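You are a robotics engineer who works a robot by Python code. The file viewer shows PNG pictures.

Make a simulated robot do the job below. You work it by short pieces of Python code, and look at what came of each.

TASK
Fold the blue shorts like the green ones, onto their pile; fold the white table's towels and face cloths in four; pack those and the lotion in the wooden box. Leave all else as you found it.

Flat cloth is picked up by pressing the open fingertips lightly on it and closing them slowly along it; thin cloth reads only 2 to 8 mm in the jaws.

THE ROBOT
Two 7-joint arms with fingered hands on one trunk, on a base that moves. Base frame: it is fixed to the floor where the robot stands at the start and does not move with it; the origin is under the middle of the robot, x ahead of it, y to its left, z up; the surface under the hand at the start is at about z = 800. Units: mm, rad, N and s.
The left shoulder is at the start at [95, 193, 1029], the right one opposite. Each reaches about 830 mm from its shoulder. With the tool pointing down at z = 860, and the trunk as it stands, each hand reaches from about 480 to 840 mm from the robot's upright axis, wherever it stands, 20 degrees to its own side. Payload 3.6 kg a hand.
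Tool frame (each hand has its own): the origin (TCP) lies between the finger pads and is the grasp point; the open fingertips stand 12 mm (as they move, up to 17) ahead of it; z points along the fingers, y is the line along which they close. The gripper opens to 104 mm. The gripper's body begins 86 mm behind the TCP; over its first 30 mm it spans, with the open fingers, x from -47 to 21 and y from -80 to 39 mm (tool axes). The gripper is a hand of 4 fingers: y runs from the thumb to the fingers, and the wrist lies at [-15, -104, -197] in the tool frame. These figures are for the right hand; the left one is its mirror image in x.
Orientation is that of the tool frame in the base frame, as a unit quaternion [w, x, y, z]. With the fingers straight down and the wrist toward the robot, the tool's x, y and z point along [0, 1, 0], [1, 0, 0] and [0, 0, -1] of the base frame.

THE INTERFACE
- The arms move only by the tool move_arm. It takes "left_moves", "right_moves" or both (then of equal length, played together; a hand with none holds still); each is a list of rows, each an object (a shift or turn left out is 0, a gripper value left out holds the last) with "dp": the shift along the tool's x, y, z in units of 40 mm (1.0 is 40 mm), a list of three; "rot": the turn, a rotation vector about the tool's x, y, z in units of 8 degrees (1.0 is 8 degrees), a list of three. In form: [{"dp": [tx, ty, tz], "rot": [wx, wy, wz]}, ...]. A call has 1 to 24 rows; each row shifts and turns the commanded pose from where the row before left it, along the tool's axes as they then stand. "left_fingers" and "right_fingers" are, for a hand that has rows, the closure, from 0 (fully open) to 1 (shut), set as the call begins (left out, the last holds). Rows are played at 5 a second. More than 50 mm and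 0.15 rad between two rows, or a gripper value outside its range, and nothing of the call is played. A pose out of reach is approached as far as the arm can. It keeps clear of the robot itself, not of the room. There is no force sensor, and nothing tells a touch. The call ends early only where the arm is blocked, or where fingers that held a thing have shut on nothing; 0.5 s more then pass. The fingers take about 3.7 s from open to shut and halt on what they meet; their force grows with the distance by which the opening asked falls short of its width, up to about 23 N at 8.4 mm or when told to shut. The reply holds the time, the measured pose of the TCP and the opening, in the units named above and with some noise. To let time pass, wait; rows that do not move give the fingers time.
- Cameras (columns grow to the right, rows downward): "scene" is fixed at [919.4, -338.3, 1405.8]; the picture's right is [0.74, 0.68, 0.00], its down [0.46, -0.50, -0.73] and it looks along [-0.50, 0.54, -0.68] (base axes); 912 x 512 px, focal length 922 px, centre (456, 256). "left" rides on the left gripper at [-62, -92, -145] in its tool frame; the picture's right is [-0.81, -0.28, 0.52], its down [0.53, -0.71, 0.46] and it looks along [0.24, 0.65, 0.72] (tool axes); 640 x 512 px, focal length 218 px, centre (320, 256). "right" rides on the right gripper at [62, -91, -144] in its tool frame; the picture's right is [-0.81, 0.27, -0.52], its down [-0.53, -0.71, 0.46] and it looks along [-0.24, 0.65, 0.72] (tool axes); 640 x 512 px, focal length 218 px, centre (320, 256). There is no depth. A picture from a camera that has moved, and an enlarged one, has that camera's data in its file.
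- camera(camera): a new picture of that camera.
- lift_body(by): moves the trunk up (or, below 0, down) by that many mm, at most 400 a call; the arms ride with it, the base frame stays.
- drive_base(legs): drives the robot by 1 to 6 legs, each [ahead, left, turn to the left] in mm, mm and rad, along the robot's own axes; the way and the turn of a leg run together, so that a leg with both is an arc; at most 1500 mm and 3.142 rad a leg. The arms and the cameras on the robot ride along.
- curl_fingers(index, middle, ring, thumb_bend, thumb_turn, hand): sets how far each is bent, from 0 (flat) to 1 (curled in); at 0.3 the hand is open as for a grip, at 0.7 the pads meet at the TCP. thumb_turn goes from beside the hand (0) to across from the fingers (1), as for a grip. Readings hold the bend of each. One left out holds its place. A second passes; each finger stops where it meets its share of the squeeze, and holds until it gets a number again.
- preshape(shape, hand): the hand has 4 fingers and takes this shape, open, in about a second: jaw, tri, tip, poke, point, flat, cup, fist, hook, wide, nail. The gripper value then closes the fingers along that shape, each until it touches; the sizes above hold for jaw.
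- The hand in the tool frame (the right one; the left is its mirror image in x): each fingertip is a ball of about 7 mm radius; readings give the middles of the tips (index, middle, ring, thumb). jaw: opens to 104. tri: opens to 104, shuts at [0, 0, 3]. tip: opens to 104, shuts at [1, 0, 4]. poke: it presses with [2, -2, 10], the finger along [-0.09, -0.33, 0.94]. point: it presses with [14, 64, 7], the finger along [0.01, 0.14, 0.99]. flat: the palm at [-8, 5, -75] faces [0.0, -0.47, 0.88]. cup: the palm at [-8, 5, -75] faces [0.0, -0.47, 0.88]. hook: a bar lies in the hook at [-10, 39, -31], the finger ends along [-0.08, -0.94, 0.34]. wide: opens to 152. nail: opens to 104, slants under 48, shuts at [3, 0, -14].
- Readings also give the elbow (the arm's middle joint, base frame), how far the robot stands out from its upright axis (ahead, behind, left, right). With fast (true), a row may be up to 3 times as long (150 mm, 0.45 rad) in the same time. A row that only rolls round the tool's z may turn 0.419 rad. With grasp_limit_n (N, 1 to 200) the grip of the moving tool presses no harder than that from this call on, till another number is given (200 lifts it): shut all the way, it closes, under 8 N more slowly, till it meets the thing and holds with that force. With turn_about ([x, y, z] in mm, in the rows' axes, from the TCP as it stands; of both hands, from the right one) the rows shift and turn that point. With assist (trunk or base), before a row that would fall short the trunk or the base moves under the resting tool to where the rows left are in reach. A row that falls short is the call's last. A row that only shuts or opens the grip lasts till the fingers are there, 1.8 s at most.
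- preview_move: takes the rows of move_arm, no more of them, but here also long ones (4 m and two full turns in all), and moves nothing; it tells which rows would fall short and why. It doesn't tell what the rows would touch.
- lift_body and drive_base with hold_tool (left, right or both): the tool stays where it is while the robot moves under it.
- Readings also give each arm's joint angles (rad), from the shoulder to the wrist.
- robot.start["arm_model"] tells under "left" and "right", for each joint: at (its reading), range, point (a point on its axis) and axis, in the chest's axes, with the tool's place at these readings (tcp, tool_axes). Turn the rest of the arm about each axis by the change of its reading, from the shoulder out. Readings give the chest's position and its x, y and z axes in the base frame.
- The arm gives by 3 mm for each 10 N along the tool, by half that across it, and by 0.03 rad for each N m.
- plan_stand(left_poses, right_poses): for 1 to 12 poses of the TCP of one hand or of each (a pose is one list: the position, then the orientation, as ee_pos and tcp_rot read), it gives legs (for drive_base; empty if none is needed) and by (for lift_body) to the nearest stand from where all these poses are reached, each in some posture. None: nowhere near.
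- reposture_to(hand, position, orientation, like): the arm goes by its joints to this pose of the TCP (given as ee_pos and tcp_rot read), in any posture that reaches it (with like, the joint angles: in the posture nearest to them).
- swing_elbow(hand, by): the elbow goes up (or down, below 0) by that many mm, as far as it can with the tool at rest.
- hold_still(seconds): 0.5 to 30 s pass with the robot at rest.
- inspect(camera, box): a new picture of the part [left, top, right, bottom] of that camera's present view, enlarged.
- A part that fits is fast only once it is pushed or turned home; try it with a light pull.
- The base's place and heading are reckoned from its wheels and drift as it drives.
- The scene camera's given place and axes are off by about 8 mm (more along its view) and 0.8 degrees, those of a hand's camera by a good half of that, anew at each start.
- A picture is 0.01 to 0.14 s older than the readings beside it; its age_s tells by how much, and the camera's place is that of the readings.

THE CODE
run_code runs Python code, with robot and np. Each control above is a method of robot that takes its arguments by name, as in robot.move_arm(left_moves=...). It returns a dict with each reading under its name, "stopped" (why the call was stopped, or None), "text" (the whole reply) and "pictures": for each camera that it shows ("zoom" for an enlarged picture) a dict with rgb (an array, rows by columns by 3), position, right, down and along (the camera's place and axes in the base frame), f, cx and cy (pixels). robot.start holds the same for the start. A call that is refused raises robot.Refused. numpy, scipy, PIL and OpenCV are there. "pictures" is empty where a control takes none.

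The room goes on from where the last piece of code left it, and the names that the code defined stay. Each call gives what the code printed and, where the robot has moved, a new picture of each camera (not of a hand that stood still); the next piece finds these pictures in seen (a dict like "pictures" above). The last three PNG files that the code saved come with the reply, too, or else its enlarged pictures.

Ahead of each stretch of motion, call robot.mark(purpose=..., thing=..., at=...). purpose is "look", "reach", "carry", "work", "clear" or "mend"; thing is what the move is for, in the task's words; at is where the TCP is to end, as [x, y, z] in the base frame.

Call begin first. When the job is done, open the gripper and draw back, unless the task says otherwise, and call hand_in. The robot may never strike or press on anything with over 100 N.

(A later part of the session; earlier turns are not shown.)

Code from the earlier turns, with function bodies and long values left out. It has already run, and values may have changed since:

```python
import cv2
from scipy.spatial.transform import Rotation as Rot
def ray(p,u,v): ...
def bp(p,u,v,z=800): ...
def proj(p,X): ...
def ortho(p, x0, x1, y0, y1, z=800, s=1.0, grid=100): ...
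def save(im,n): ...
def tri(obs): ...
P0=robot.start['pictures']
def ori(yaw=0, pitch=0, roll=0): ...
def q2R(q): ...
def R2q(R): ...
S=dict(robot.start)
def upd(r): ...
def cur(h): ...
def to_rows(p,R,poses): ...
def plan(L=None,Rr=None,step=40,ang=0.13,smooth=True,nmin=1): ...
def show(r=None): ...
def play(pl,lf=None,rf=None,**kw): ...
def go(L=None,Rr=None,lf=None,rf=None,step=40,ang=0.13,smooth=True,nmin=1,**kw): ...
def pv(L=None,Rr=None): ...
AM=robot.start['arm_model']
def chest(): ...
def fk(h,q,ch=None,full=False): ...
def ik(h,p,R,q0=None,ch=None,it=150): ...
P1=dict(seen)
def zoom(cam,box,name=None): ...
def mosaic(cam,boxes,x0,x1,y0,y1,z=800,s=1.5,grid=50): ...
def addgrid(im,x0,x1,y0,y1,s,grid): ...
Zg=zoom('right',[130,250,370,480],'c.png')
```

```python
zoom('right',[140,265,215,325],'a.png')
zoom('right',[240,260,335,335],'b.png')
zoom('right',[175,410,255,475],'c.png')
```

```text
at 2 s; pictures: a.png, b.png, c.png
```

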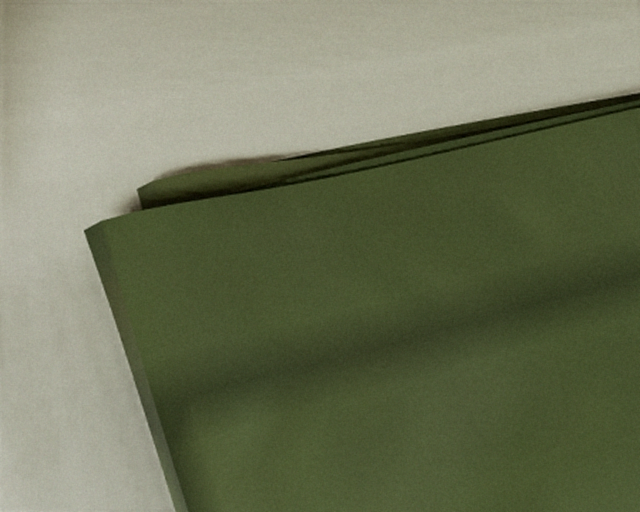

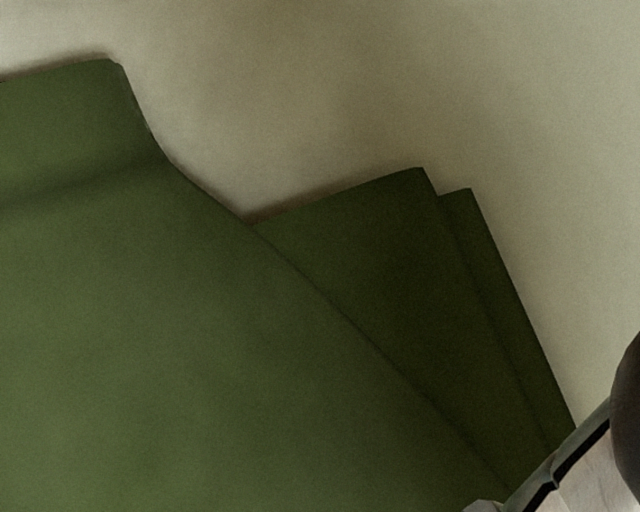

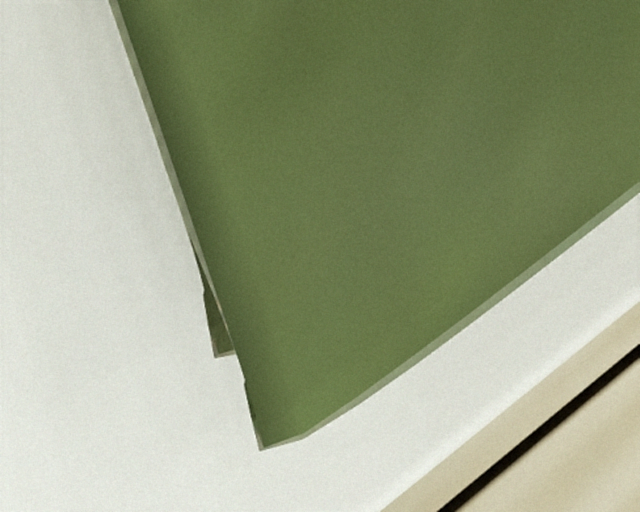

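```python
Z0=dict(P0['right']);Z0.update(f=525.6,cx=78.5,cy=-106.3)
print('green waist R',tri([(Z0,335,155),(Zg,337,42)]))
print('green leg top',tri([(Z0,410,282),(Zg,438,78)]))
print('green leg low',tri([(Z0,421,305),(Zg,455,84)]))
print('green low near-left',tri([(Z0,112,488),(Zg,212,456)]))
print('blue hem RR',tri([(P0['right'],279,411),(P1['right'],74,473)]))
print('blue hem R inner',tri([(P0['right'],82,317),(P0['left'],545,227),(P0['scene'],335,322)]))
print('blue hem L inner',tri([(P0['right'],19,285),(P0['left'],482,258),(P0['scene'],391,285)]))
print('blue crotch',tri([(P0['right'],173,212),(P0['left'],424,167),(P0['scene'],514,416)]))
print('blue waist L',tri([(P0['right'],189,92),(P0['left'],302,156)]))
print('blue waist R',tri([(P0['right'],316,195),(P0['left'],437,54)]))
print('blue hem LL',tri([(P1['left'],596,487),(P0['scene'],576,151)]))
print('pink near R',tri([(P0['left'],291,404),(P0['scene'],549,118)]))
print('pink near L',tri([(P0['left'],176,453),(P0['scene'],670,38),(P1['left'],356,403)]))
print('pink far R',tri([(P1['left'],568,314),(P0['scene'],740,214)]))
print('pink far L',tri([(P1['left'],397,284),(P0['scene'],850,113)]))
print('box far-left top',tri([(P0['right'],376,190),(P1['right'],37,89)]))
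print('box near-left bottom',tri([(P0['right'],335,279),(P1['right'],65,263)]))
for n,(u,v) in dict(nl=(49,232),nr=(325,221),fr=(284,148),fl=(37,89)).items(): print(n,bp(P1['right'],u,v,875).round())
for n,(u,v) in dict(nl=(65,263),nr=(313,238)).items(): print(n,bp(P1['right'],u,v,800).round())
```

```text
green waist R (array([ 644.29440122, -607.53282563,  806.40511805]), [array([-0. ,  7.8]), array([-3.3, -5.7])])
green leg top (array([ 570.29186768, -703.55062394,  807.63650057]), [array([1., 7.]), array([-2.4, -3.9])])
green leg low (array([ 558.59374684, -727.39892819,  800.76616775]), [array([1.3, 7.4]), array([-2.5, -3.9])])
green low near-left (array([ 388.33778681, -410.91137811,  807.4266208 ]), [array([-0.2,  4.2]), array([-1. , -2.6])])
blue hem RR (array([ 455.40232964, -297.46154675,  792.09757161]), [array([-0.9,  4.1]), array([-1.8, -4.2])])
blue hem R inner (array([463.79365003,  -8.9654115 , 804.09507326]), [array([-11.6,   1. ]), array([-4.5, -3.9]), array([-6. ,  7.3])])
blue hem L inner (array([467.06538196,  60.50475608, 801.43709106]), [array([-14. ,   1.3]), array([-2.7, -3.9]), array([-2.8,  7. ])])
blue crotch (array([650.31359218,  17.75955928, 807.60681277]), [array([-6.8, -2.8]), array([ 0.8, -2.7]), array([-3.6,  9.5])])
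blue waist L (array([966.9888489 , 198.14236903, 803.17962594]), [array([ 0. , -1.2]), array([0.7, 0.5])])
blue waist R (array([ 926.60267499, -188.36892823,  809.448859  ]), [array([ 0.1, -0.4]), array([0.4, 0.2])])
blue hem LL (array([473.17228652, 338.49803845, 813.97672921]), [array([1.2, 2.1]), array([1.3, 0.2])])
pink near R (array([404.29650137, 377.63384307, 805.00634082]), [array([0., 0.]), array([ 0.1, -0.1])])
pink near L (array([413.93078099, 606.15936573, 816.06331634]), [array([ 2.8, -4.9]), array([-1.3, -0.8]), array([-2.6,  1.2])])
pink far R (array([655.42744959, 361.55806521, 816.0653449 ]), [array([-0.2, -0.3]), array([-0.4,  0. ])])
pink far L (array([656.98682424, 605.97763957, 814.70374098]), [array([0.3, 0.6]), array([ 1.3, -0.6])])
box far-left top (array([1039.80980936, -332.22263466,  867.06746311]), [array([-0.3,  0.8]), array([-1.1, -1.7])])
box near-left bottom (array([ 725.51428724, -320.67857245,  796.61416837]), [array([-0.2,  0.7]), array([-0.6, -1. ])])
nl [ 726. -320.  875.]
nr [ 707. -831.  875.]
fr [1009. -843.  875.]
fl [1023. -334.  875.]
nl [ 722. -321.  800.]
nr [ 698. -831.  800.]
at 2 s; pictures: none, as the robot has not moved
```

```python
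def crops(items,name,r=12,k=10,cols=5):
    tiles=[]
    for lab,p,u,v in items:
        M=np.array([[k,0,(r-u)*k+ (0.5*k-0.5)],[0,k,(r-v)*k+(0.5*k-0.5)]],float)
        t=cv2.warpAffine(np.ascontiguousarray(p['rgb']),M,(2*r*k,2*r*k),flags=cv2.INTER_CUBIC)
        c=r*k
        cv2.drawMarker(t,(c,c),(255,0,0),cv2.MARKER_CROSS,14,1)
        for j in range(-10,11,5):
            cv2.line(t,(c+j*k,0),(c+j*k,6),(255,0,0),1);cv2.line(t,(0,c+j*k),(6,c+j*k),(255,0,0),1)
        cv2.putText(t,f'{lab} {u:.0f},{v:.0f}',(8,2*c-6),0,0.45,(255,0,255),1);tiles.append(t)
    while len(tiles)%cols:tiles.append(np.zeros_like(tiles[0]))
    save(np.vstack([np.hstack(tiles[i:i+cols]) for i in range(0,len(tiles),cols)]),name)
s0,l0,r0,l1,r1=P0['scene'],P0['left'],P0['right'],P1['left'],P1['right']
crops([('RR r0',r0,279,411),('RR r1',r1,74,473),('Ri r0',r0,82,317),('Ri l0',l0,545,227),('Ri s',s0,335,322),
('Li r0',r0,19,285),('Li l0',l0,482,258),('Li s',s0,391,285),('LL l1',l1,596,487),('LL s',s0,576,151),
('cr r0',r0,173,212),('cr l0',l0,424,167),('cr s',s0,514,416),('wL r0',r0,189,92),('wL l0',l0,302,156),
('wR r0',r0,316,195),('wR l0',l0,437,54),('T r0',r0,242,160),('T l0',l0,373,124),('bx r0',r0,376,190)],'a.png')
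crops([('pnR l0',l0,291,404),('pnR s',s0,549,118),('pnL l0',l0,176,453),('pnL s',s0,670,38),('pnL l1',l1,356,403),
('pfR l1',l1,568,314),('pfR s',s0,740,214),('pfL l1',l1,397,284),('pfL s',s0,850,113),('yfR l1',l1,388,283),
('yfR s',s0,857,101),('ynR s',s0,686,27),('ynR l0',l0,162,462),('bx r1',r1,37,89),('gw r1',r1,257,268)],'b.png')
```

```text
at 2 s; pictures: a.png, b.png
```

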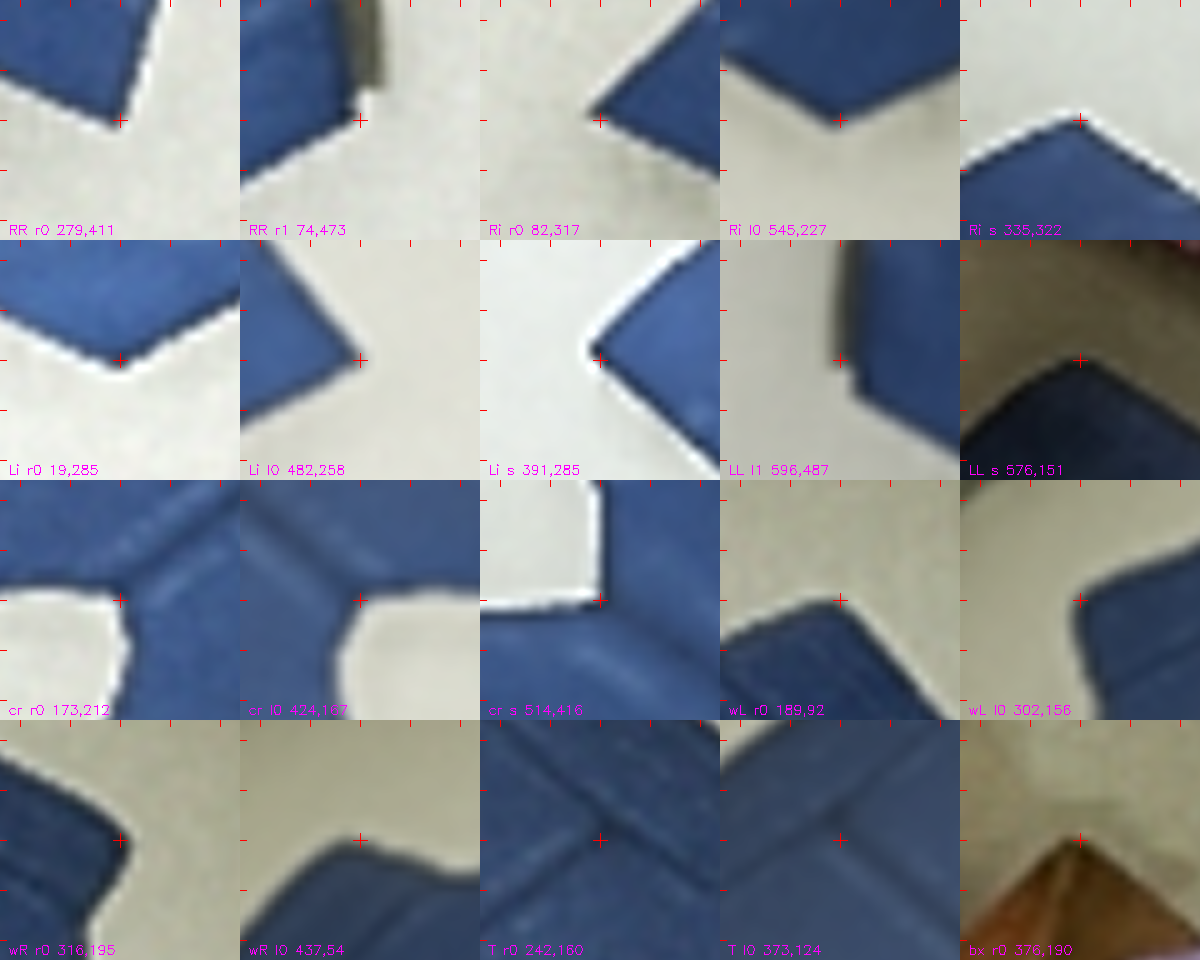

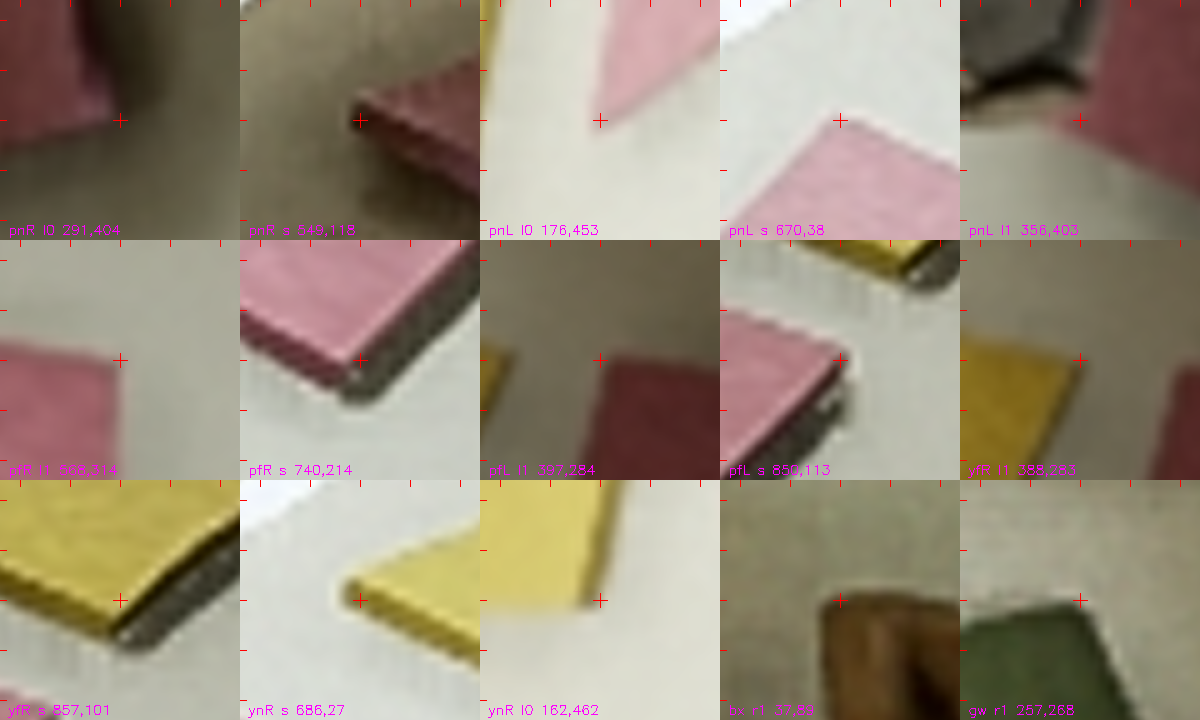

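```python
from scipy.optimize import least_squares
for p,n in((s0,'scene'),(l0,'left'),(l1,'left'),(r0,'right'),(r1,'right'),(Z0,'right'),(Zg,'right')):p['cam']=n
OBS={'RR':[(r0,278.7,411.8),(r1,73.8,473)],'Ri':[(r0,80.8,316.5),(l0,544.5,228),(s0,334.7,321.7)],
'Li':[(r0,19,286),(l0,482.3,258),(s0,390,284)],'LL':[(l1,597.5,490.5),(s0,576,151)],
'cr':[(r0,172.7,211.3),(l0,424,167),(s0,514,416)],'T':[(r0,242,158.5),(l0,372.5,122.5)],
'wL':[(r0,189,92),(l0,301.5,155.5)],'wR':[(r0,316.8,195),(l0,436,54)],
'pnR':[(l0,290.5,403.5),(s0,548.5,116)],'pnL':[(l0,175.2,454.5),(s0,670,37.3),(l1,352.5,403)],
'pfR':[(l1,568,314.2),(s0,739.5,214.3)],'pfL':[(l1,397.5,283.7),(s0,850.5,111.7)],'yfR':[(l1,388,283),(s0,856.7,101.5)],
'ynR':[(s0,684.3,25.5),(l0,160.5,462.7)],'bx':[(r0,375.7,189.8),(r1,36,88.7)],
'gw':[(Z0,335,155),(Zg,337,42)],'gl':[(Z0,410,282),(Zg,438,78)],'gl2':[(Z0,421,305),(Zg,455,84)]}
ZP={'RR':(806,4),'Ri':(806,4),'Li':(806,4),'cr':(804,4),'T':(805,4),'pnL':(807,4),'pfR':(807,4),'pfL':(807,4),'yfR':(807,4),'gl2':(805,4)}
CAL={c:np.zeros(8) for c in('scene','left','right')}
def cal(p,c=None,cam=None):
    c=CAL[cam or p['cam']] if c is None else c
    M=np.array([p['right'],p['down'],p['along']]).T
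    q=dict(p);q['position']=np.array(p['position'])+M@c[:3];M=M@Rot.from_rotvec(c[3:6]).as_matrix()
    q['right'],q['down'],q['along']=M.T;q['cx']=p['cx']-0.5;q['cy']=p['cy']-0.5;q['f']=p['f']*(1+c[6]);q['k']=c[7];return q
def projk(p,X):
    d=np.array(X)-p['position'];a=np.array([d@p['right'],d@p['down']])/(d@p['along'])
    return np.array([p['cx'],p['cy']])+p['f']*a*(1+p['k']*(a@a))
def BA(OBS,ZP,fs=1e-5,ks=1e-6):
    names=list(OBS);cams=list(CAL)
    X0=[tri(OBS[n])[0] if len(OBS[n])>1 else bp(*OBS[n][0]) for n in names]
    def res(x,v=False):
        C={c:x[8*i:8*i+8] for i,c in enumerate(cams)};r=[];dz=x[24]
        for c in cams:
            sp,sa=(6,np.radians(.6)) if c=='scene' else (3,np.radians(.4))
            r+=list(C[c][:3]/sp)+list(C[c][3:6]/sa)+[C[c][6]/fs,C[c][7]/ks]
        r.append(dz/5)
        for i,n in enumerate(names):
            X=x[25+3*i:28+3*i];ee=[]
            for p,u,v_ in OBS[n]:
                e=projk(cal(p,C[p['cam']]),X)-[u,v_];r+=list(e/(0.7*max(1,p['f']/218 if p['cam']!='scene' else 1.5)));ee.append(e.round(1))
            if n in ZP:r.append((X[2]-dz-ZP[n][0])/ZP[n][1])
            if v:print(n,X.round(1),ee)
        return np.array(r)
    o=least_squares(res,np.r_[np.zeros(25),np.ravel(X0)],x_scale='jac',loss='soft_l1',f_scale=2)
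    res(o.x,True);print('cost',o.cost,'dz',o.x[24])
    C={c:o.x[8*i:8*i+8] for i,c in enumerate(cams)}
    for c in cams:print(c,C[c][:3].round(1),np.degrees(C[c][3:6]).round(2),C[c][6:].round(4))
    return C
C1=BA(OBS,ZP);C2=BA(OBS,ZP,0.02,0.03)
```

```text
RR [ 451.3 -286.5  801.8] [array([ 0.3, -0.3]), array([0.1, 0.3])]
Ri [461.3  -4.1 802.2] [array([-0.1,  0. ]), array([-0.4, -0.2]), array([-1., -0.])]
Li [464.7  64.4 801.7] [array([-0. , -0.2]), array([0.2, 0. ]), array([ 0.1, -0.1])]
LL [474.6 345.  805.4] [array([-0. ,  0.3]), array([1.2, 0.2])]
cr [650.4  21.7 803.8] [array([-0.3, -0.1]), array([ 0.3, -0.1]), array([0.2, 0.2])]
T [870.   13.1 805.8] [array([0. , 0.3]), array([-0.3, -0. ])]
wL [939.5 194.3 819.1] [array([-0.,  0.]), array([-0., -0.])]
wR [ 920.3 -182.6  813. ] [array([ 0. , -0.1]), array([0.1, 0.1])]
pnR [411.8 374.5 808. ] [array([-0., -0.]), array([-0.,  0.])]
pnL [418.7 619.4 807.4] [array([ 0.3, -0.3]), array([-0.4, -0.3]), array([-0.5,  0. ])]
pfR [661.  366.3 806. ] [array([-0.1, -0.2]), array([-0.4,  0.1])]
pfL [665.8 613.5 806.4] [array([0.1, 0.2]), array([ 0.2, -0.1])]
yfR [663.  634.5 808.4] [array([-0.1,  0.1]), array([0.1, 0.2])]
ynR [417.  657.4 807.7] [array([ 0.1, -0.2]), array([0.1, 0. ])]
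bx [1027.6 -319.5  877.6] [array([ 0.3, -1. ]), array([0. , 0.4])]
gw [ 639.9 -594.2  812.7] [array([-0.4,  2.1]), array([-0.9, -1.8])]
gl [ 566.6 -689.9  813.2] [array([-0.1,  0.4]), array([-0.3, -0.4])]
gl2 [ 555.5 -715.3  804.7] [array([-0.4,  0.6]), array([-0.2, -0.7])]
cost 19.956218735542368 dz -1.0672534675358611
scene [ -2.9   4.2 -13.4] [0.01 0.2  0.72] [-0. -0.]
left [-2.8 -1.   8.1] [0.37 0.3  0.24] [0. 0.]
right [ -5.7  -1.2 -10.4] [ 0.03 -0.24  0.08] [-0. -0.]
RR [ 451.6 -288.9  799.5] [array([ 0.3, -0.1]), array([-0. ,  0.2])]
Ri [463.2  -5.4 800.5] [array([-0.,  0.]), array([-0.3, -0.1]), array([-0.9, -0.2])]
Li [466.9  63.1 799.9] [array([-0.1, -0.1]), array([ 0.2, -0.1]), array([0.2, 0.1])]
LL [476.6 345.7 803.5] [array([-0. ,  0.3]), array([1. , 0.1])]
cr [653.1  21.9 801.9] [array([ 0. , -0.4]), array([0.6, 0.2]), array([ 0.3, -0. ])]
T [875.1  14.9 803.2] [array([-0. ,  0.3]), array([-0.3, -0.1])]
wL [943.4 196.9 817.9] [array([-0.1,  0.3]), array([-0.3, -0.2])]
wR [ 933.  -184.4  805.7] [array([ 0.1, -0.2]), array([0.1, 0.1])]
pnR [413.2 375.6 806. ] [array([0., 0.]), array([ 0.1, -0.1])]
pnL [420.7 622.1 805.4] [array([ 0.2, -0.1]), array([-0.3, -0.1]), array([-0.3, -0.1])]
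pfR [664.  368.6 803.6] [array([-0.1, -0.3]), array([-0.6,  0.1])]
pfL [669.  618.5 803.7] [array([0.1, 0.1]), array([ 0.1, -0.1])]
yfR [666.2 639.7 805.7] [array([-0.1,  0.1]), array([0. , 0.1])]
ynR [419.3 659.5 806.1] [array([-0. ,  0.1]), array([-0., -0.])]
bx [1025.9 -321.4  879.9] [array([ 0.2, -0.6]), array([0. , 0.3])]
gw [ 636.5 -591.6  817.2] [array([-0.3,  1.4]), array([-0.6, -1.2])]
gl [ 564.  -687.4  816.4] [array([-0. ,  0.1]), array([-0.1, -0.1])]
gl2 [ 553.4 -716.1  805. ] [array([-1.1,  0.4]), array([ 0.6, -0.7])]
cost 10.873300899509761 dz -2.923487946377537
scene [ 0.2  1.2 -2.2] [-0.36  0.08  0.62] [-0.0218  0.0028]
left [-1.2 -1.9  1.2] [ 0.41 -0.03  0.21] [0.0221 0.0033]
right [-3.4 -1.  -2.5] [-0.03 -0.37  0.21] [-0.0225  0.0017]
at 2 s; pictures: none, as the robot has not moved
```

```python
CAL=BA(OBS,ZP,0.015,1e-6)
def C(cam,p=None): 
    p=p if p is not None else seen[cam];return cal(p,cam=cam)
_zoom=zoom
def zoom(cam,box,name=None):
    p=_zoom(cam,box,name);p['cam']=cam;q=cal(p);q['raw']=p;return q
a=ortho(cal(r0),350,1100,-450,450,z=803,s=1.2,grid=50);b=ortho(cal(s0),350,1100,-450,450,z=803,s=1.2,grid=50)
m=ortho(dict(cal(r0),rgb=np.full_like(r0['rgb'],255)),350,1100,-450,450,z=803,s=1.2,grid=0)[...,0]>250
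b[m]=a[m];save(b,'a.png')
save(ortho(cal(r1),300,750,-800,-250,z=816,s=2,grid=50),'b.png')
```

```text
RR [ 451.7 -288.5  800.3] [array([ 0.3, -0. ]), array([-0.1,  0.1])]
Ri [463.   -5.4 801.4] [array([-0. ,  0.1]), array([-0.4, -0.2]), array([-0.9, -0.1])]
Li [466.7  63.2 800.8] [array([-0.1, -0.1]), array([ 0.2, -0.1]), array([ 0.3, -0. ])]
LL [476.3 345.  804.6] [array([-0. ,  0.2]), array([0.7, 0.1])]
cr [652.7  21.6 802.8] [array([-0. , -0.4]), array([0.6, 0.2]), array([0.3, 0. ])]
T [874.1  14.3 804.4] [array([-0. ,  0.3]), array([-0.3, -0. ])]
wL [942.1 196.  819.3] [array([-0.1,  0.3]), array([-0.3, -0.2])]
wR [ 929.5 -184.1  808.6] [array([ 0.1, -0.2]), array([0.1, 0.1])]
pnR [413.4 374.7 807.3] [array([0., 0.]), array([ 0., -0.])]
pnL [420.7 621.8 806.5] [array([ 0.2, -0.2]), array([-0.2, -0.1]), array([-0.4,  0.1])]
pfR [663.7 368.  804.7] [array([-0.1, -0.3]), array([-0.6,  0.1])]
pfL [668.9 617.9 804.9] [array([0.1, 0.2]), array([ 0.2, -0.1])]
yfR [666.1 639.1 806.8] [array([-0. ,  0.1]), array([0.1, 0.1])]
ynR [419.1 659.4 807.2] [array([ 0., -0.]), array([0., 0.])]
bx [1025.1 -320.9  880.9] [array([ 0.2, -0.7]), array([0. , 0.3])]
gw [ 637.  -592.1  817.1] [array([-0.3,  1.5]), array([-0.6, -1.3])]
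gl [ 564.1 -687.6  816.8] [array([-0. ,  0.1]), array([-0. , -0.1])]
gl2 [ 553.4 -715.9  805.8] [array([-1. ,  0.3]), array([ 0.6, -0.6])]
cost 12.203030877132885 dz -2.0050694414711736
scene [-0.5  1.6 -3. ] [-0.29  0.1   0.64] [-0.0201 -0.    ]
left [-1.2 -2.2  2.4] [ 0.44 -0.02  0.24] [0.0196 0.    ]
right [-3.7 -1.2 -3.1] [-0.01 -0.31  0.19] [-0.0205  0.    ]
at 2 s; pictures: a.png, b.png
```

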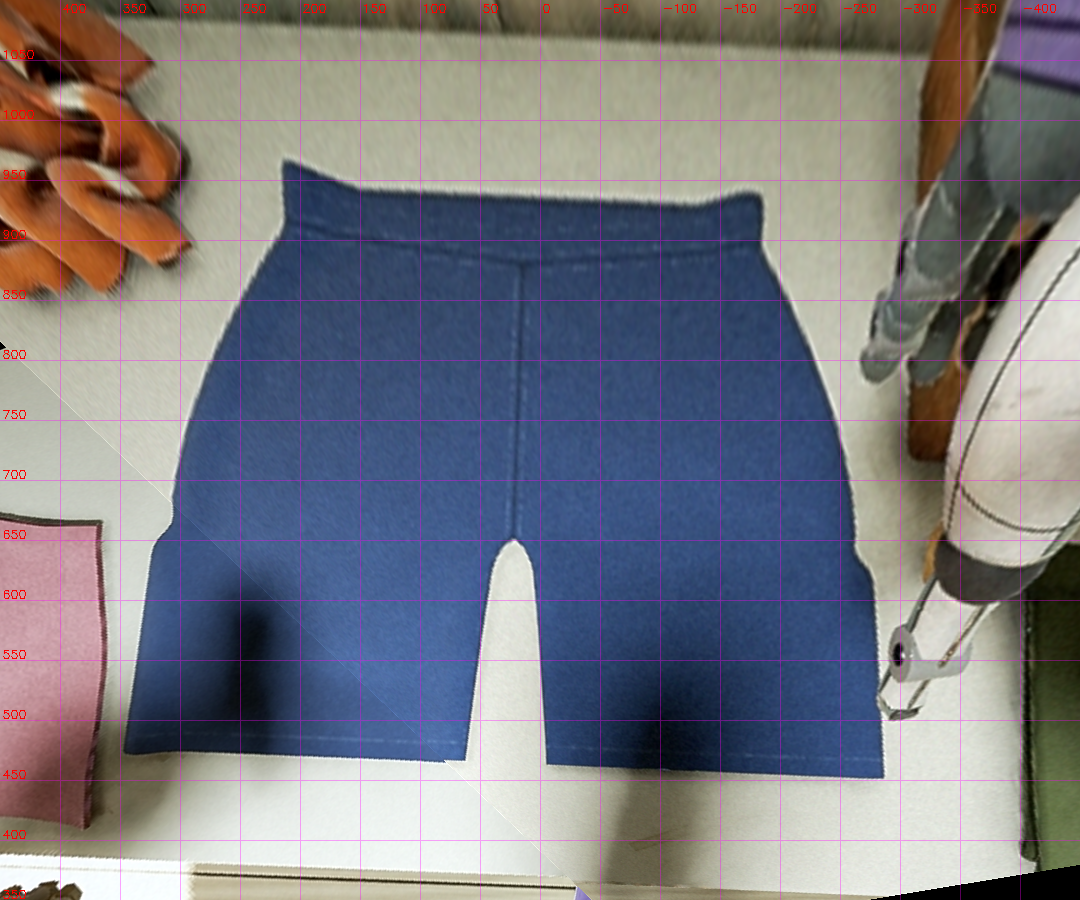

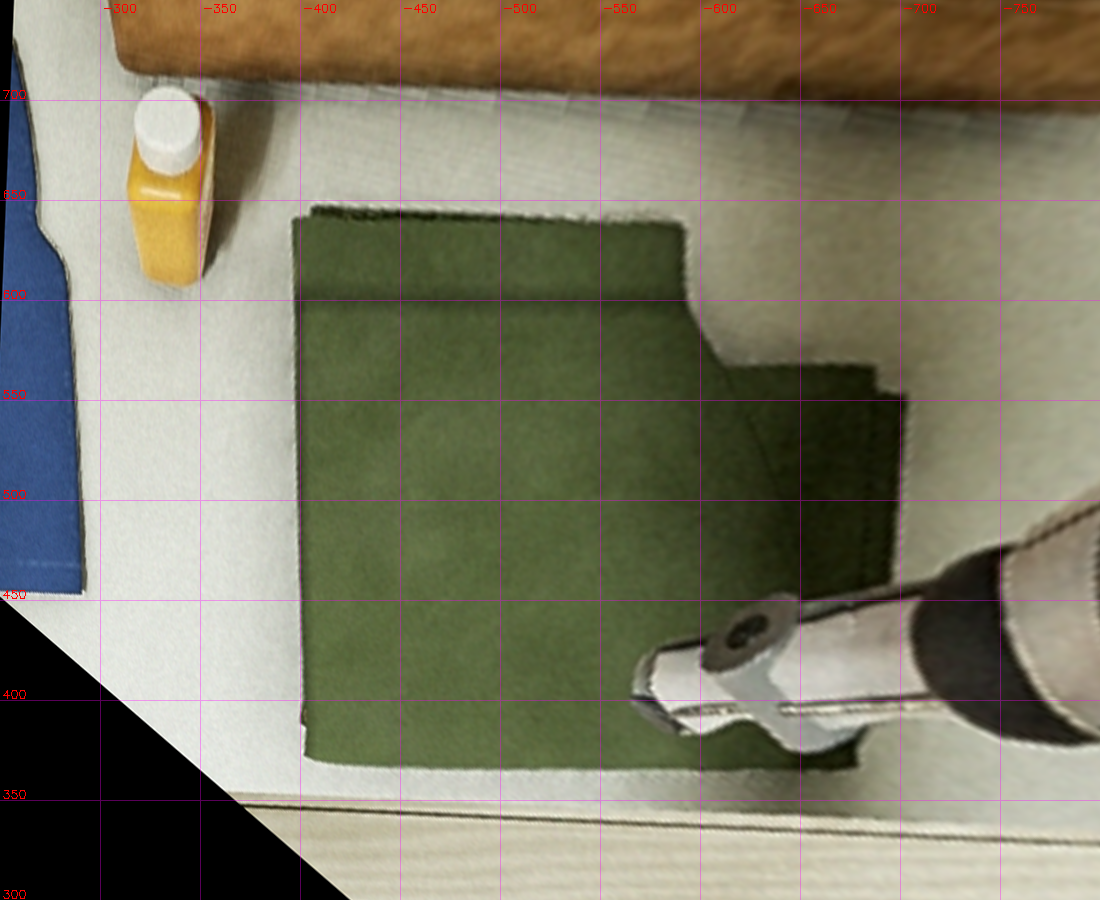

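```python
sc=C('scene')
def onplane_y(p,u,v,y=0):
    d=ray(p,u,v);o=p['position'];return o+d*(y-o[1])/d[1]
print('screen',onplane_y(sc,75,97).round(),'ring',onplane_y(sc,88,172).round())
mir=dict(sc);M=np.diag([1,-1,1.])
for k in('position','right','down','along'):mir[k]=M@sc[k]
print('knee cover end',tri([(sc,214,268),(mir,85,348)]))
print('thigh top',tri([(sc,143,187),(mir,15,258)]))
print('edge',tri([(sc,232,293),(mir,100,375)]))
print(S['stands out'],S['trunk travel left (down, up)'])
r=robot.plan_stand(left_poses=[[480,325,812]+R2q(ori(-45)),[460,-270,820]+R2q(ori(-45))],right_poses=[[920,180,812]+R2q(ori(45,20)),[910,-165,820]+R2q(ori(45,20))]);print(r['text'])
zoom('scene',[0,0,400,420],'a.png');
```

```text
screen [ 44.   0. 857.] ring [  5.   0. 732.]
knee cover end (array([ 59.22180392, 100.15714354, 534.1771167 ]), [array([-0.5, -0.7]), array([0.6, 0.7])])
thigh top (array([-77.43748322,  97.14281607, 605.74806979]), [array([0.2, 0.2]), array([-0.1, -0.3])])
edge (array([ 84.66852268, 103.27130689, 501.48930106]), [array([-1.2, -1.8]), array([1.4, 1.9])])
[560.0, 290.0, 590.0, 560.0] [-257.0, 279.0]
legs: None
by: None
at 2 s; pictures: scene, a.png
```

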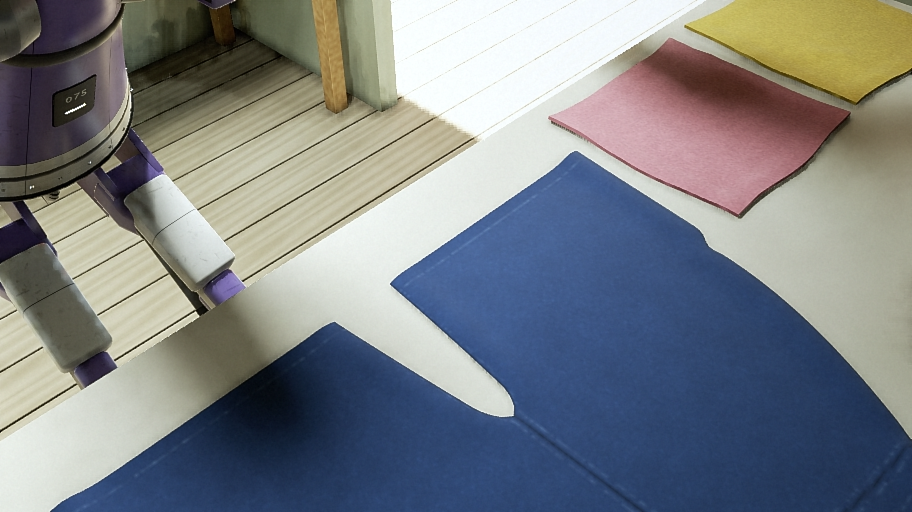

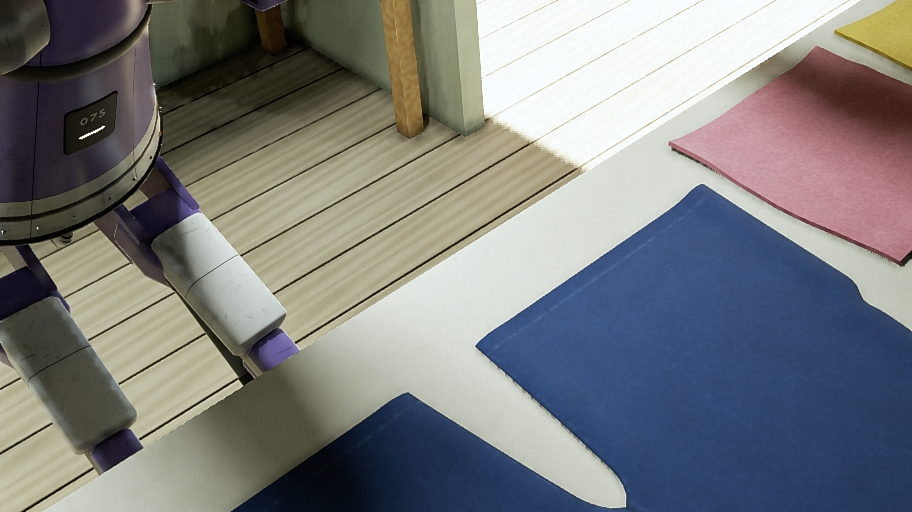

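```python
CH0=(np.array([78.5,0,1041.1]),np.array(robot.start['chest axes']).T)
def chest_at(bx,by,th,ch=None):
    cp,cR=ch if ch is not None else CH0
    Rz=Rot.from_euler('z',th,degrees=True).as_matrix();return Rz@cp+[bx,by,0],Rz@cR
QL=np.array(robot.start['left_joint angles']);QR=np.array(robot.start['right_joint angles'])
def ik_path(h,poses,ch,q0):
    q=np.array(q0,float);out=[]
    for p,R in poses:
        q,ep,ea,el=ik(h,p,R,q,ch,it=40);out.append((q,ep,ea,el))
    return out
import time
t0=time.time()
for h,q0,yaws in(('left',QL,(45,0,-45,-90)),('right',QR,(-45,0,45,90))):
  for yaw in yaws:
    print(h,yaw)
    ys=range(600,-601,-100)
    for x in range(900,199,-100):
        s=''
        for y in ys:
            q,ep,ea,el=ik(h,[x,y,812],ori(yaw),q0,CH0,it=40)
            s+=' #' if ep<3 and ea<0.02 else ' .'
        print(x,s)
print(time.time()-t0)
```

```text
left 45
900  . . . . . . . . . . . . .
800  . . . . . . . . . . . . .
700  . # # # # # # . . . . . .
600  # # # # # # # # . . . . .
500  # # # # # # # # . . . . .
400  # # # . . # # # . . . . .
300  # # . . . . . . . . . . .
200  # . . . . . . . . . . . .
left 0
900  . . . . . . . . . . . . .
800  . . . . # # . . . . . . .
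700  . # # # # # # # . . . . .
600  # # # # # # # # # . . . .
500  # # # # # # # # # . . . .
400  # # # . . . # # # . . . .
300  # # . . . . . # . . . . .
200  # . . . . . . . . . . . .
left -45
900  . . . . . . . . . . . . .
800  . . . . . . . . . . . . .
700  . . . # # # # # . . . . .
600  . # # # # # # # # . . . .
500  # # # # # # # # # # . . .
400  # # # # # . # # # # . . .
300  # # # . . . . # # . . . .
200  # # # . . . . . # . . . .
left -90
900  . . . . . . . . . . . . .
800  . . . . . . . . . . . . .
700  . . . . . . . . . . . . .
600  . . # # # # # # # . . . .
500  . # # # # # # # # # . . .
400  # # # # # # # # # # . . .
300  # # # # # . . # # # . . .
200  # # # . . . . . # . . . .
right -45
900  . . . . . . . . . . . . .
800  . . . . . . . . . . . . .
700  . . . . . . # # # # # # .
600  . . . . . # # # # # # # #
500  . . . . . # # # # # # # #
400  . . . . . # # # . . # # #
300  . . . . . # # . . . . # #
200  . . . . . . # . . . . . #
right 0
900  . . . . . . . . . . . . .
800  . . . . . . . # # . . . .
700  . . . . . # # # # # # . .
600  . . . . # # # # # # # . .
500  . . . . # # # # # # # . .
400  . . . . # # # . . . # . .
300  . . . . . # . . . . . . #
200  . . . . . . . . . . . . #
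right 45
900  . . . . . . . . . . . . .
800  . . . . . . . . . . . . .
700  . . . . . . . . . . . . .
600  . . . . # # # # . . . . .
500  . . . # # # # # . . . # #
400  . . . # # # # . # # # # #
300  . . . . # # . . . . # # #
200  . . . . # . . . . . . . .
right 90
900  . . . . . . . . . . . . .
800  . . . . . . . . . . . . .
700  . . . . . . . . . . . . .
600  . . . . . . . . . . . . .
500  . . . . . . . . . . . # .
400  . . . . . . . . . . # # #
300  . . . # # # . . . . . . .
200  . . . . # . . . . . . . .
6.930467844009399
at 2 s; pictures: none, as the robot has not moved
```

```python
def rodr(a,t):
    K=np.array([[0,-a[2],a[1]],[a[2],0,-a[0]],[-a[1],a[0],0]]);return np.eye(3)+np.sin(t)*K+(1-np.cos(t))*K@K
PRE={h:dict(a=[np.array(x)/np.linalg.norm(x) for x in AM[h]['axis']],p=[np.array(x) for x in AM[h]['point']],at=np.array(AM[h]['at']),tcp=np.array(AM[h]['tcp']),T=Rot.from_matrix(np.array(AM[h]['tool_axes']).T).as_matrix(),rg=np.array(AM[h]['range'])) for h in AM}
def fk(h,q,ch=None,full=False):
    m=PRE[h];R=np.eye(3);t=np.zeros(3);pts=[];axs=[]
    for i in range(7):
        a=m['a'][i];p=m['p'][i];pts.append(R@p+t);axs.append(R@a)
        Ri=rodr(a,q[i]-m['at'][i]);t=R@(p-Ri@p)+t;R=R@Ri
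    cp,cR=ch if ch is not None else chest()
    P=cR@(R@m['tcp']+t)+cp;Rt=cR@R@m['T']
    if full:return P,Rt,np.array(pts)@cR.T+cp,np.array(axs)@cR.T
    return P,Rt
def spheres(h,q,ch):
    P,Rt,pts,_=fk(h,q,ch,True);sg=1 if h=='right' else -1
    sh,el,wr=pts[1],pts[3],pts[5]
    c=[sh+(el-sh)*.6,el,el+(wr-el)*.33,el+(wr-el)*.66,wr,P+Rt@[-13*sg,-60,-140],P+Rt@[-13*sg,-20,-90],P+Rt@[-10*sg,0,-30],P+Rt@[62*sg,-91,-144]]
    return np.array(c),np.array([60,60,55,50,50,50,55,40,30]),P,Rt
def body(ch):
    cp,cR=ch;return np.array([cp+cR@[0,0,-300],cp+cR@[0,0,-170],cp+cR@[0,50,-40],cp+cR@[0,-50,-40],cp+cR@[20,0,200]]),np.array([125,125,115,115,110])
def ori2(h,yaw,tilt=0,pitch=0):
    # tilt>0: about the closing axis so that the index side is lowest (wrist goes to the index side); pitch>0: fingers swing toward tool y
    sg=1 if h=='right' else -1
    return ori(yaw)*Rot.from_euler('x',-pitch,degrees=True)*Rot.from_euler('y',-sg*tilt,degrees=True)
print(ori2('right',90,30).as_matrix().round(2),ori2('right',0,0,30).as_matrix().round(2))
def ypt(h,Rt):
    y=Rt[:,1];yaw=np.degrees(np.arctan2(y[1],y[0]));pitch=np.degrees(np.arcsin(np.clip(y[2],-1,1)))
    B=(ori(yaw)*Rot.from_euler('x',-pitch,degrees=True)).as_matrix().T@Rt
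    t=np.degrees(np.arctan2(B[0,2],B[2,2]));return np.array([yaw,t*(-1 if h=='right' else 1),pitch])
print(ypt('right',ori2('right',50,20,10).as_matrix()),ypt('left',ori2('left',-50,20,10).as_matrix()))
def opt(frames,b0,stand=None,ch0=None,q0=None,verbose=True,bw=None,nfev=60):
    # frames: list of {hand:(pos,(yaw,tilt,pitch),(sy,st,sp))}; stand: index of the stand for each frame
    stand=stand or [0]*len(frames);ns=max(stand)+1;b0=np.array(b0,float).reshape(ns,3)
    keys=[(i,h) for i,f in enumerate(frames) for h in f]
    Q=[];last={h:(q0 or {}).get(h,QL) for h in('left','right')}
    for i,h in keys:
        p,o,_=frames[i][h];last[h]=ik(h,p,ori2(h,*o),last[h],chest_at(*b0[stand[i]],ch0),it=30)[0];Q.append(last[h])
    def res(x,v=False):
        B=x[:3*ns].reshape(ns,3)*[100,100,10];r=[];Qs={k:x[3*ns+7*j:3*ns+7*j+7] for j,k in enumerate(keys)}
        for b,bb in zip(B,b0):
            r+=[max(0,b[0]-(365+0.03*b[1]-125))/3]+list((b-bb)/(bw if bw is not None else [500,500,50]))
        for i,f in enumerate(frames):
            ch=chest_at(*B[stand[i]],ch0);bc,br=body(ch);sp={}
            for h in f:
                q=Qs[i,h];c,rr,P,Rt=spheres(h,q,ch);sp[h]=(c,rr);p,o,sg=f[h];a=ypt(h,Rt);rg=PRE[h]['rg']
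                r+=list((P-p)/2)+list((a-o)/sg)
                lo=rg[:,0]+0.1;lo[3]=0.45
                r+=list(np.maximum(0,lo-q)/0.02)+list(np.maximum(0,q-rg[:,1]+0.1)/0.02)
                db=(np.linalg.norm(c[1:,None]-bc,axis=2)-rr[1:,None]-br).min();r.append(max(0,25-db)/5)
                r.append(max(0,830-(c[:5,2]-rr[:5]).min())/5)
                if (i-1,h) in Qs:r+=list((q-Qs[i-1,h])/2)
                if v:print(i,h,(P-p).round(0),a.round(0),q.round(2),'body',round(db))
            if len(sp)==2:
                d=(np.linalg.norm(sp['left'][0][:,None]-sp['right'][0],axis=2)-sp['left'][1][:,None]-sp['right'][1]).min();r.append(max(0,40-d)/5)
                if v:print('   arms',round(d))
        if v:print('stands',B.round())
        return np.array(r)
    o=least_squares(res,np.r_[np.ravel(b0/[100,100,10]),np.ravel(Q)],max_nfev=nfev)
    res(o.x,verbose);print('cost',round(o.cost,1),(o.x[:3*ns].reshape(ns,3)*[100,100,10]).round())
    return o.x[:3*ns].reshape(ns,3)*[100,100,10],{k:o.x[3*ns+7*j:3*ns+7*j+7] for j,k in enumerate(keys)}
F=[{'left':([490,325,812],(-65,5,0),(20,12,1.5)),'right':([922,180,812],(60,10,0),(20,12,1.5))},
   {'left':([485,200,950],(-65,5,0),(40,25,25)),'right':([918,110,910],(60,10,0),(40,25,25))},
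   {'left':([478,25,1000],(-75,5,0),(40,25,25)),'right':([915,12,940],(60,10,0),(40,25,25))},
   {'left':([472,-150,930],(-85,5,0),(40,25,25)),'right':([912,-90,900],(70,10,0),(40,25,25))},
   {'left':([468,-272,825],(-90,5,-10),(25,20,15)),'right':([910,-170,825],(80,10,-10),(30,20,15))}]
t0=time.time();o=opt(F,[100,-100,25],nfev=30);print(time.time()-t0)
```

```text
[[-0.87  0.    0.5 ]
 [ 0.    1.   -0.  ]
 [-0.5   0.   -0.87]] [[ 0.    0.87  0.5 ]
 [ 1.    0.    0.  ]
 [ 0.    0.5  -0.87]]
[50. 20. 10.] [-50.  20.  10.]
0 left [ 0. -0.  0.] [-65.   4.  -0.] [ 1.6   1.   -0.81  1.75  1.81 -1.45 -1.04] body 274
0 right [-0. -0.  0.] [62. 20.  0.] [ 2.07  0.11 -1.16  0.45  1.02 -0.9  -0.34] body 167
   arms 271
1 left [ 0.  0. -0.] [-68.   4.   0.] [ 1.91  0.81 -0.78  2.    1.91 -1.58 -0.51] body 135
1 right [ 0.  0. -0.] [64.  8. -3.] [ 2.23  0.25 -1.02  0.45  1.23 -1.24 -0.53] body 170
   arms 254
2 left [ 0.  0. -0.] [-89.   2.  10.] [ 2.    0.38 -0.81  2.    2.   -1.5  -0.37] body 25
2 right [0. 0. 0.] [69.  3. -7.] [ 2.28  0.44 -1.    0.51  1.35 -1.47 -0.68] body 199
   arms 128
3 left [ 0. -0. -0.] [-96.   0.  13.] [ 1.93 -0.03 -1.11  1.95  1.69 -1.27 -0.27] body 25
3 right [ 0. -0.  0.] [80.  6. -1.] [ 2.09  0.82 -0.99  0.89  1.62 -1.42 -0.91] body 271
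   arms 40
4 left [ 0.  0. -0.] [-75. -42.  11.] [ 1.71 -0.3  -1.42  1.41  1.9  -1.06 -0.16] body 123
4 right [ 0. -0.  0.] [ 91.  -0. -13.] [ 2.18  0.74 -1.39  0.48  1.82 -1.54 -1.34] body 265
   arms 38
stands [[153. -99.  29.]]
cost 5.5 [[153. -99.  29.]]
4.277768611907959
at 2 s; pictures: none, as the robot has not moved
```

```python
B1=(160,-100,28)
def w2b(p,B,Bnow=(0,0,0)):
    p=np.array(p,float);a=Rot.from_euler('z',Bnow[2]-B[2],degrees=True)
    return a.apply(p-[B[0],B[1],0])+[Bnow[0],Bnow[1],0]
pR=w2b([905,165,990],B1);RR_=ori2('right',60-28,20,8)
pL=w2b([495,325,950],B1);RL_=ori2('left',-65-28,5,0)
print(pR,pL)
qR,e1,e2,el=ik('right',pR,RR_,[2.2,0.4,-1.0,0.6,1.1,-1.2,-0.4],CH0);print(qR.round(2),e1,e2,el)
q_now=np.array(S['right_joint angles'])
for t in np.linspace(0,1,9):
    P,Rt,pts,_=fk('right',q_now+(qR-q_now)*t,CH0,True);print(P.round(),Rt[:,2].round(2),pts[3].round())
pl=plan([(pL,RL_)]);print(len(pl['left']))
print([ (o[0].round(2),round(o[1])) for o in ik_path('left',pl['left'],CH0,S['left_joint angles'])][::4])
r=robot.preview_move(left_moves=to_rows(*cur('left'),pl['left']));print(r['text'])
```

```text
[ 782.20592082 -115.77520217  990.        ] [495.31285779 217.97975343 950.        ]
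[ 2.25  0.28 -1.06  0.88  0.96 -1.18 -0.12] 0.010912138553785092 4.1012746783618146e-05 [ 400.86526333 -253.32678355 1055.61866352]
[ 479. -481. 1099.] [ 0.06 -0.07 -1.  ] [ 199. -482. 1087.]
[ 570. -343. 1117.] [ 0.24  0.42 -0.87] [ 234. -466. 1095.]
[ 607. -207. 1186.] [ 0.19  0.89 -0.42] [ 267. -445. 1099.]
[ 622. -134. 1291.] [0.08 0.96 0.26] [ 299. -420. 1099.]
[ 662. -143. 1377.] [0.17 0.56 0.81] [ 327. -392. 1096.]
[ 738. -195. 1383.] [ 0.5  -0.06  0.86] [ 352. -360. 1089.]
[ 816. -226. 1290.] [ 0.81 -0.48  0.35] [ 373. -326. 1080.]
[ 841. -198. 1134.] [ 0.77 -0.49 -0.41] [ 390. -291. 1069.]
[ 782. -116.  990.] [ 0.29 -0.22 -0.93] [ 401. -253. 1056.]
19
[(array([ 2.16,  1.27, -0.65,  1.68,  0.91, -1.9 ,  0.65]), 0), (array([ 2.  ,  1.39, -0.6 ,  1.83,  1.27, -1.65,  0.41]), 0), (array([ 1.9 ,  1.41, -0.59,  1.87,  1.58, -1.47,  0.05]), 0), (array([ 1.85,  1.29, -0.61,  1.83,  1.79, -1.48, -0.35]), 0), (array([ 1.86,  1.08, -0.66,  1.75,  1.9 , -1.62, -0.69]), 0)]
every row is in reach
left fingertips at the last pose, as now bent (base frame): [[488.0, 161.0, 945.0], [505.0, 159.0, 946.0], [522.0, 157.0, 951.0], [500.0, 277.0, 947.0]]
at 2 s; pictures: scene
```

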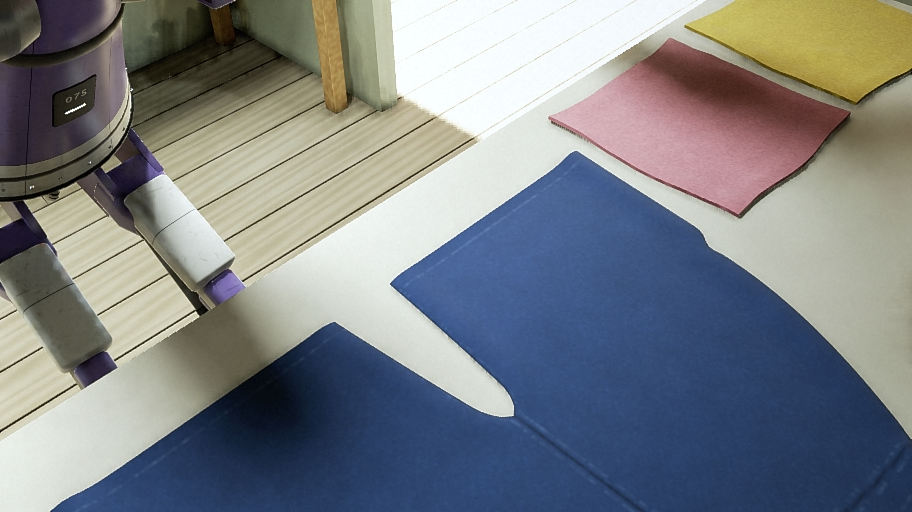

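```python
robot.mark(purpose='reach',thing='blue shorts, left waistband corner',at=[float(a) for a in pR])
try:
    r=upd(robot.reposture_to(hand='right',position=[float(a) for a in pR],orientation=R2q(RR_),like=[float(a) for a in qR]));show()
except robot.Refused as e: print('refused',e)
```

```text
left [499.3, 519.6, 1100.0] [0.034, 0.381, 0.92, 0.079] open 103.6 j [2.203, 1.234, -0.679, 1.625, 0.813, -1.944, 0.688] elb [215.0, 481.0, 1052.0]
right [782.0, -115.2, 990.0] [0.184, 0.486, 0.854, -0.024] open 103.9 j [2.22, 0.262, -0.991, 0.878, 0.911, -1.21, -0.14] elb [401.9, -250.0, 1050.0]
t 7.1 base [-0.5, -1.8, 0.001] chest [78.4, 0.0, 1041.5] stopped None
at 7 s; pictures: scene, right
```

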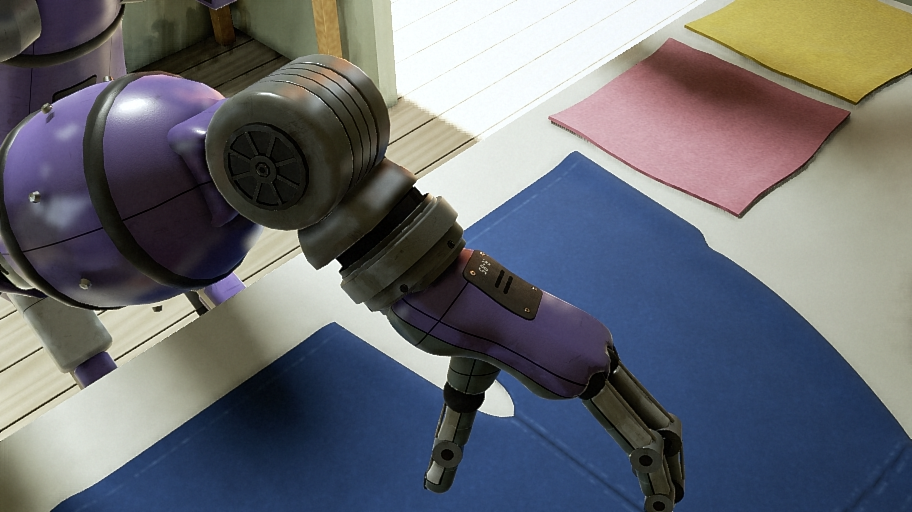

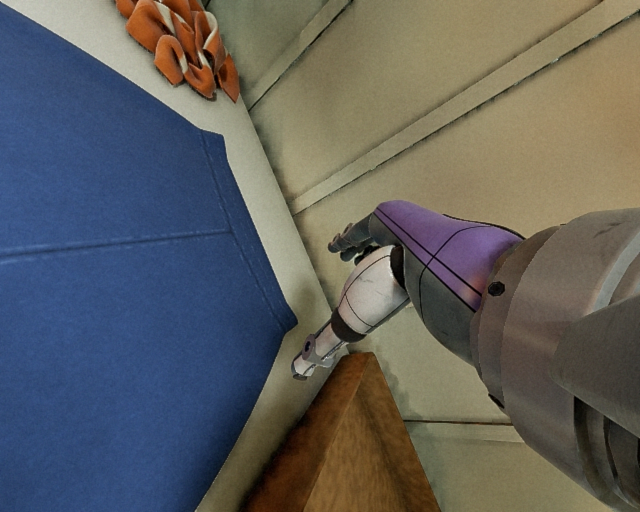

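```python
P2={'right':dict(seen['right'],cam='right'),'scene':dict(seen['scene'],cam='scene')};T2=dict(S)
def base():
    b=S['robot x, y, heading'];return np.array([b[0],b[1],np.degrees(b[2])])
def leg_to(B,frm=None):
    b=base() if frm is None else np.array(frm,float);th=np.radians(B[2]-b[2]);c,s=np.cos(np.radians(b[2])),np.sin(np.radians(b[2]))
    d=np.array([[c,s],[-s,c]])@(np.array(B[:2])-b[:2])
    V=np.eye(2) if abs(th)<1e-4 else np.array([[np.sin(th),-(1-np.cos(th))],[1-np.cos(th),np.sin(th)]])/th
    v=np.linalg.solve(V,d);return [float(v[0]),float(v[1]),float(th)]
def drive(*Bs,**kw):
    legs=[];f=None
    for B in Bs: legs.append(leg_to(B,f));f=B
    r=upd(robot.drive_base(legs=legs,**kw))
    if r['stopped']:print('STOPPED',r['stopped'])
    return r
robot.mark(purpose='reach',thing='blue shorts, left hem and waistband corners',at=[495,325,950])
go([(pL,RL_)],[cur('right')],lf=0.5,rf=0.5,step=45,ang=0.145)
r=drive(B1);show();print(S['left_fingertips'],S['right_fingertips'],S['left_bend'],S['stands out'])
```

```text
left [490.1, 332.4, 948.8] [-0.013, 0.973, 0.225, 0.043] open 51.8 j [1.883, 0.96, -0.716, 1.698, 1.925, -1.709, -0.852] elb [200.0, 422.0, 988.0]
right [902.4, 178.1, 989.6] [0.185, 0.257, 0.948, 0.022] open 51.8 j [2.22, 0.262, -0.991, 0.876, 0.911, -1.21, -0.14] elb [635.0, -123.0, 1049.0]
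t 13.0 base [164.9, -94.8, 0.504] chest [230.7, -61.3, 1041.0] stopped None
[[-5.8, 33.3, 3.8], [10.5, 32.8, 4.1], [27.0, 34.1, 0.5], [0.2, -33.5, 3.1]] [[6.2, 33.5, 3.9], [-10.3, 33.1, 3.9], [-27.8, 33.2, -0.1], [0.7, -34.3, 3.7]] [0.5, 0.5, 0.5, 0.5, 1.0] [840.0, 290.0, 510.0, 330.0]
at 13 s; pictures: scene, right, left
```

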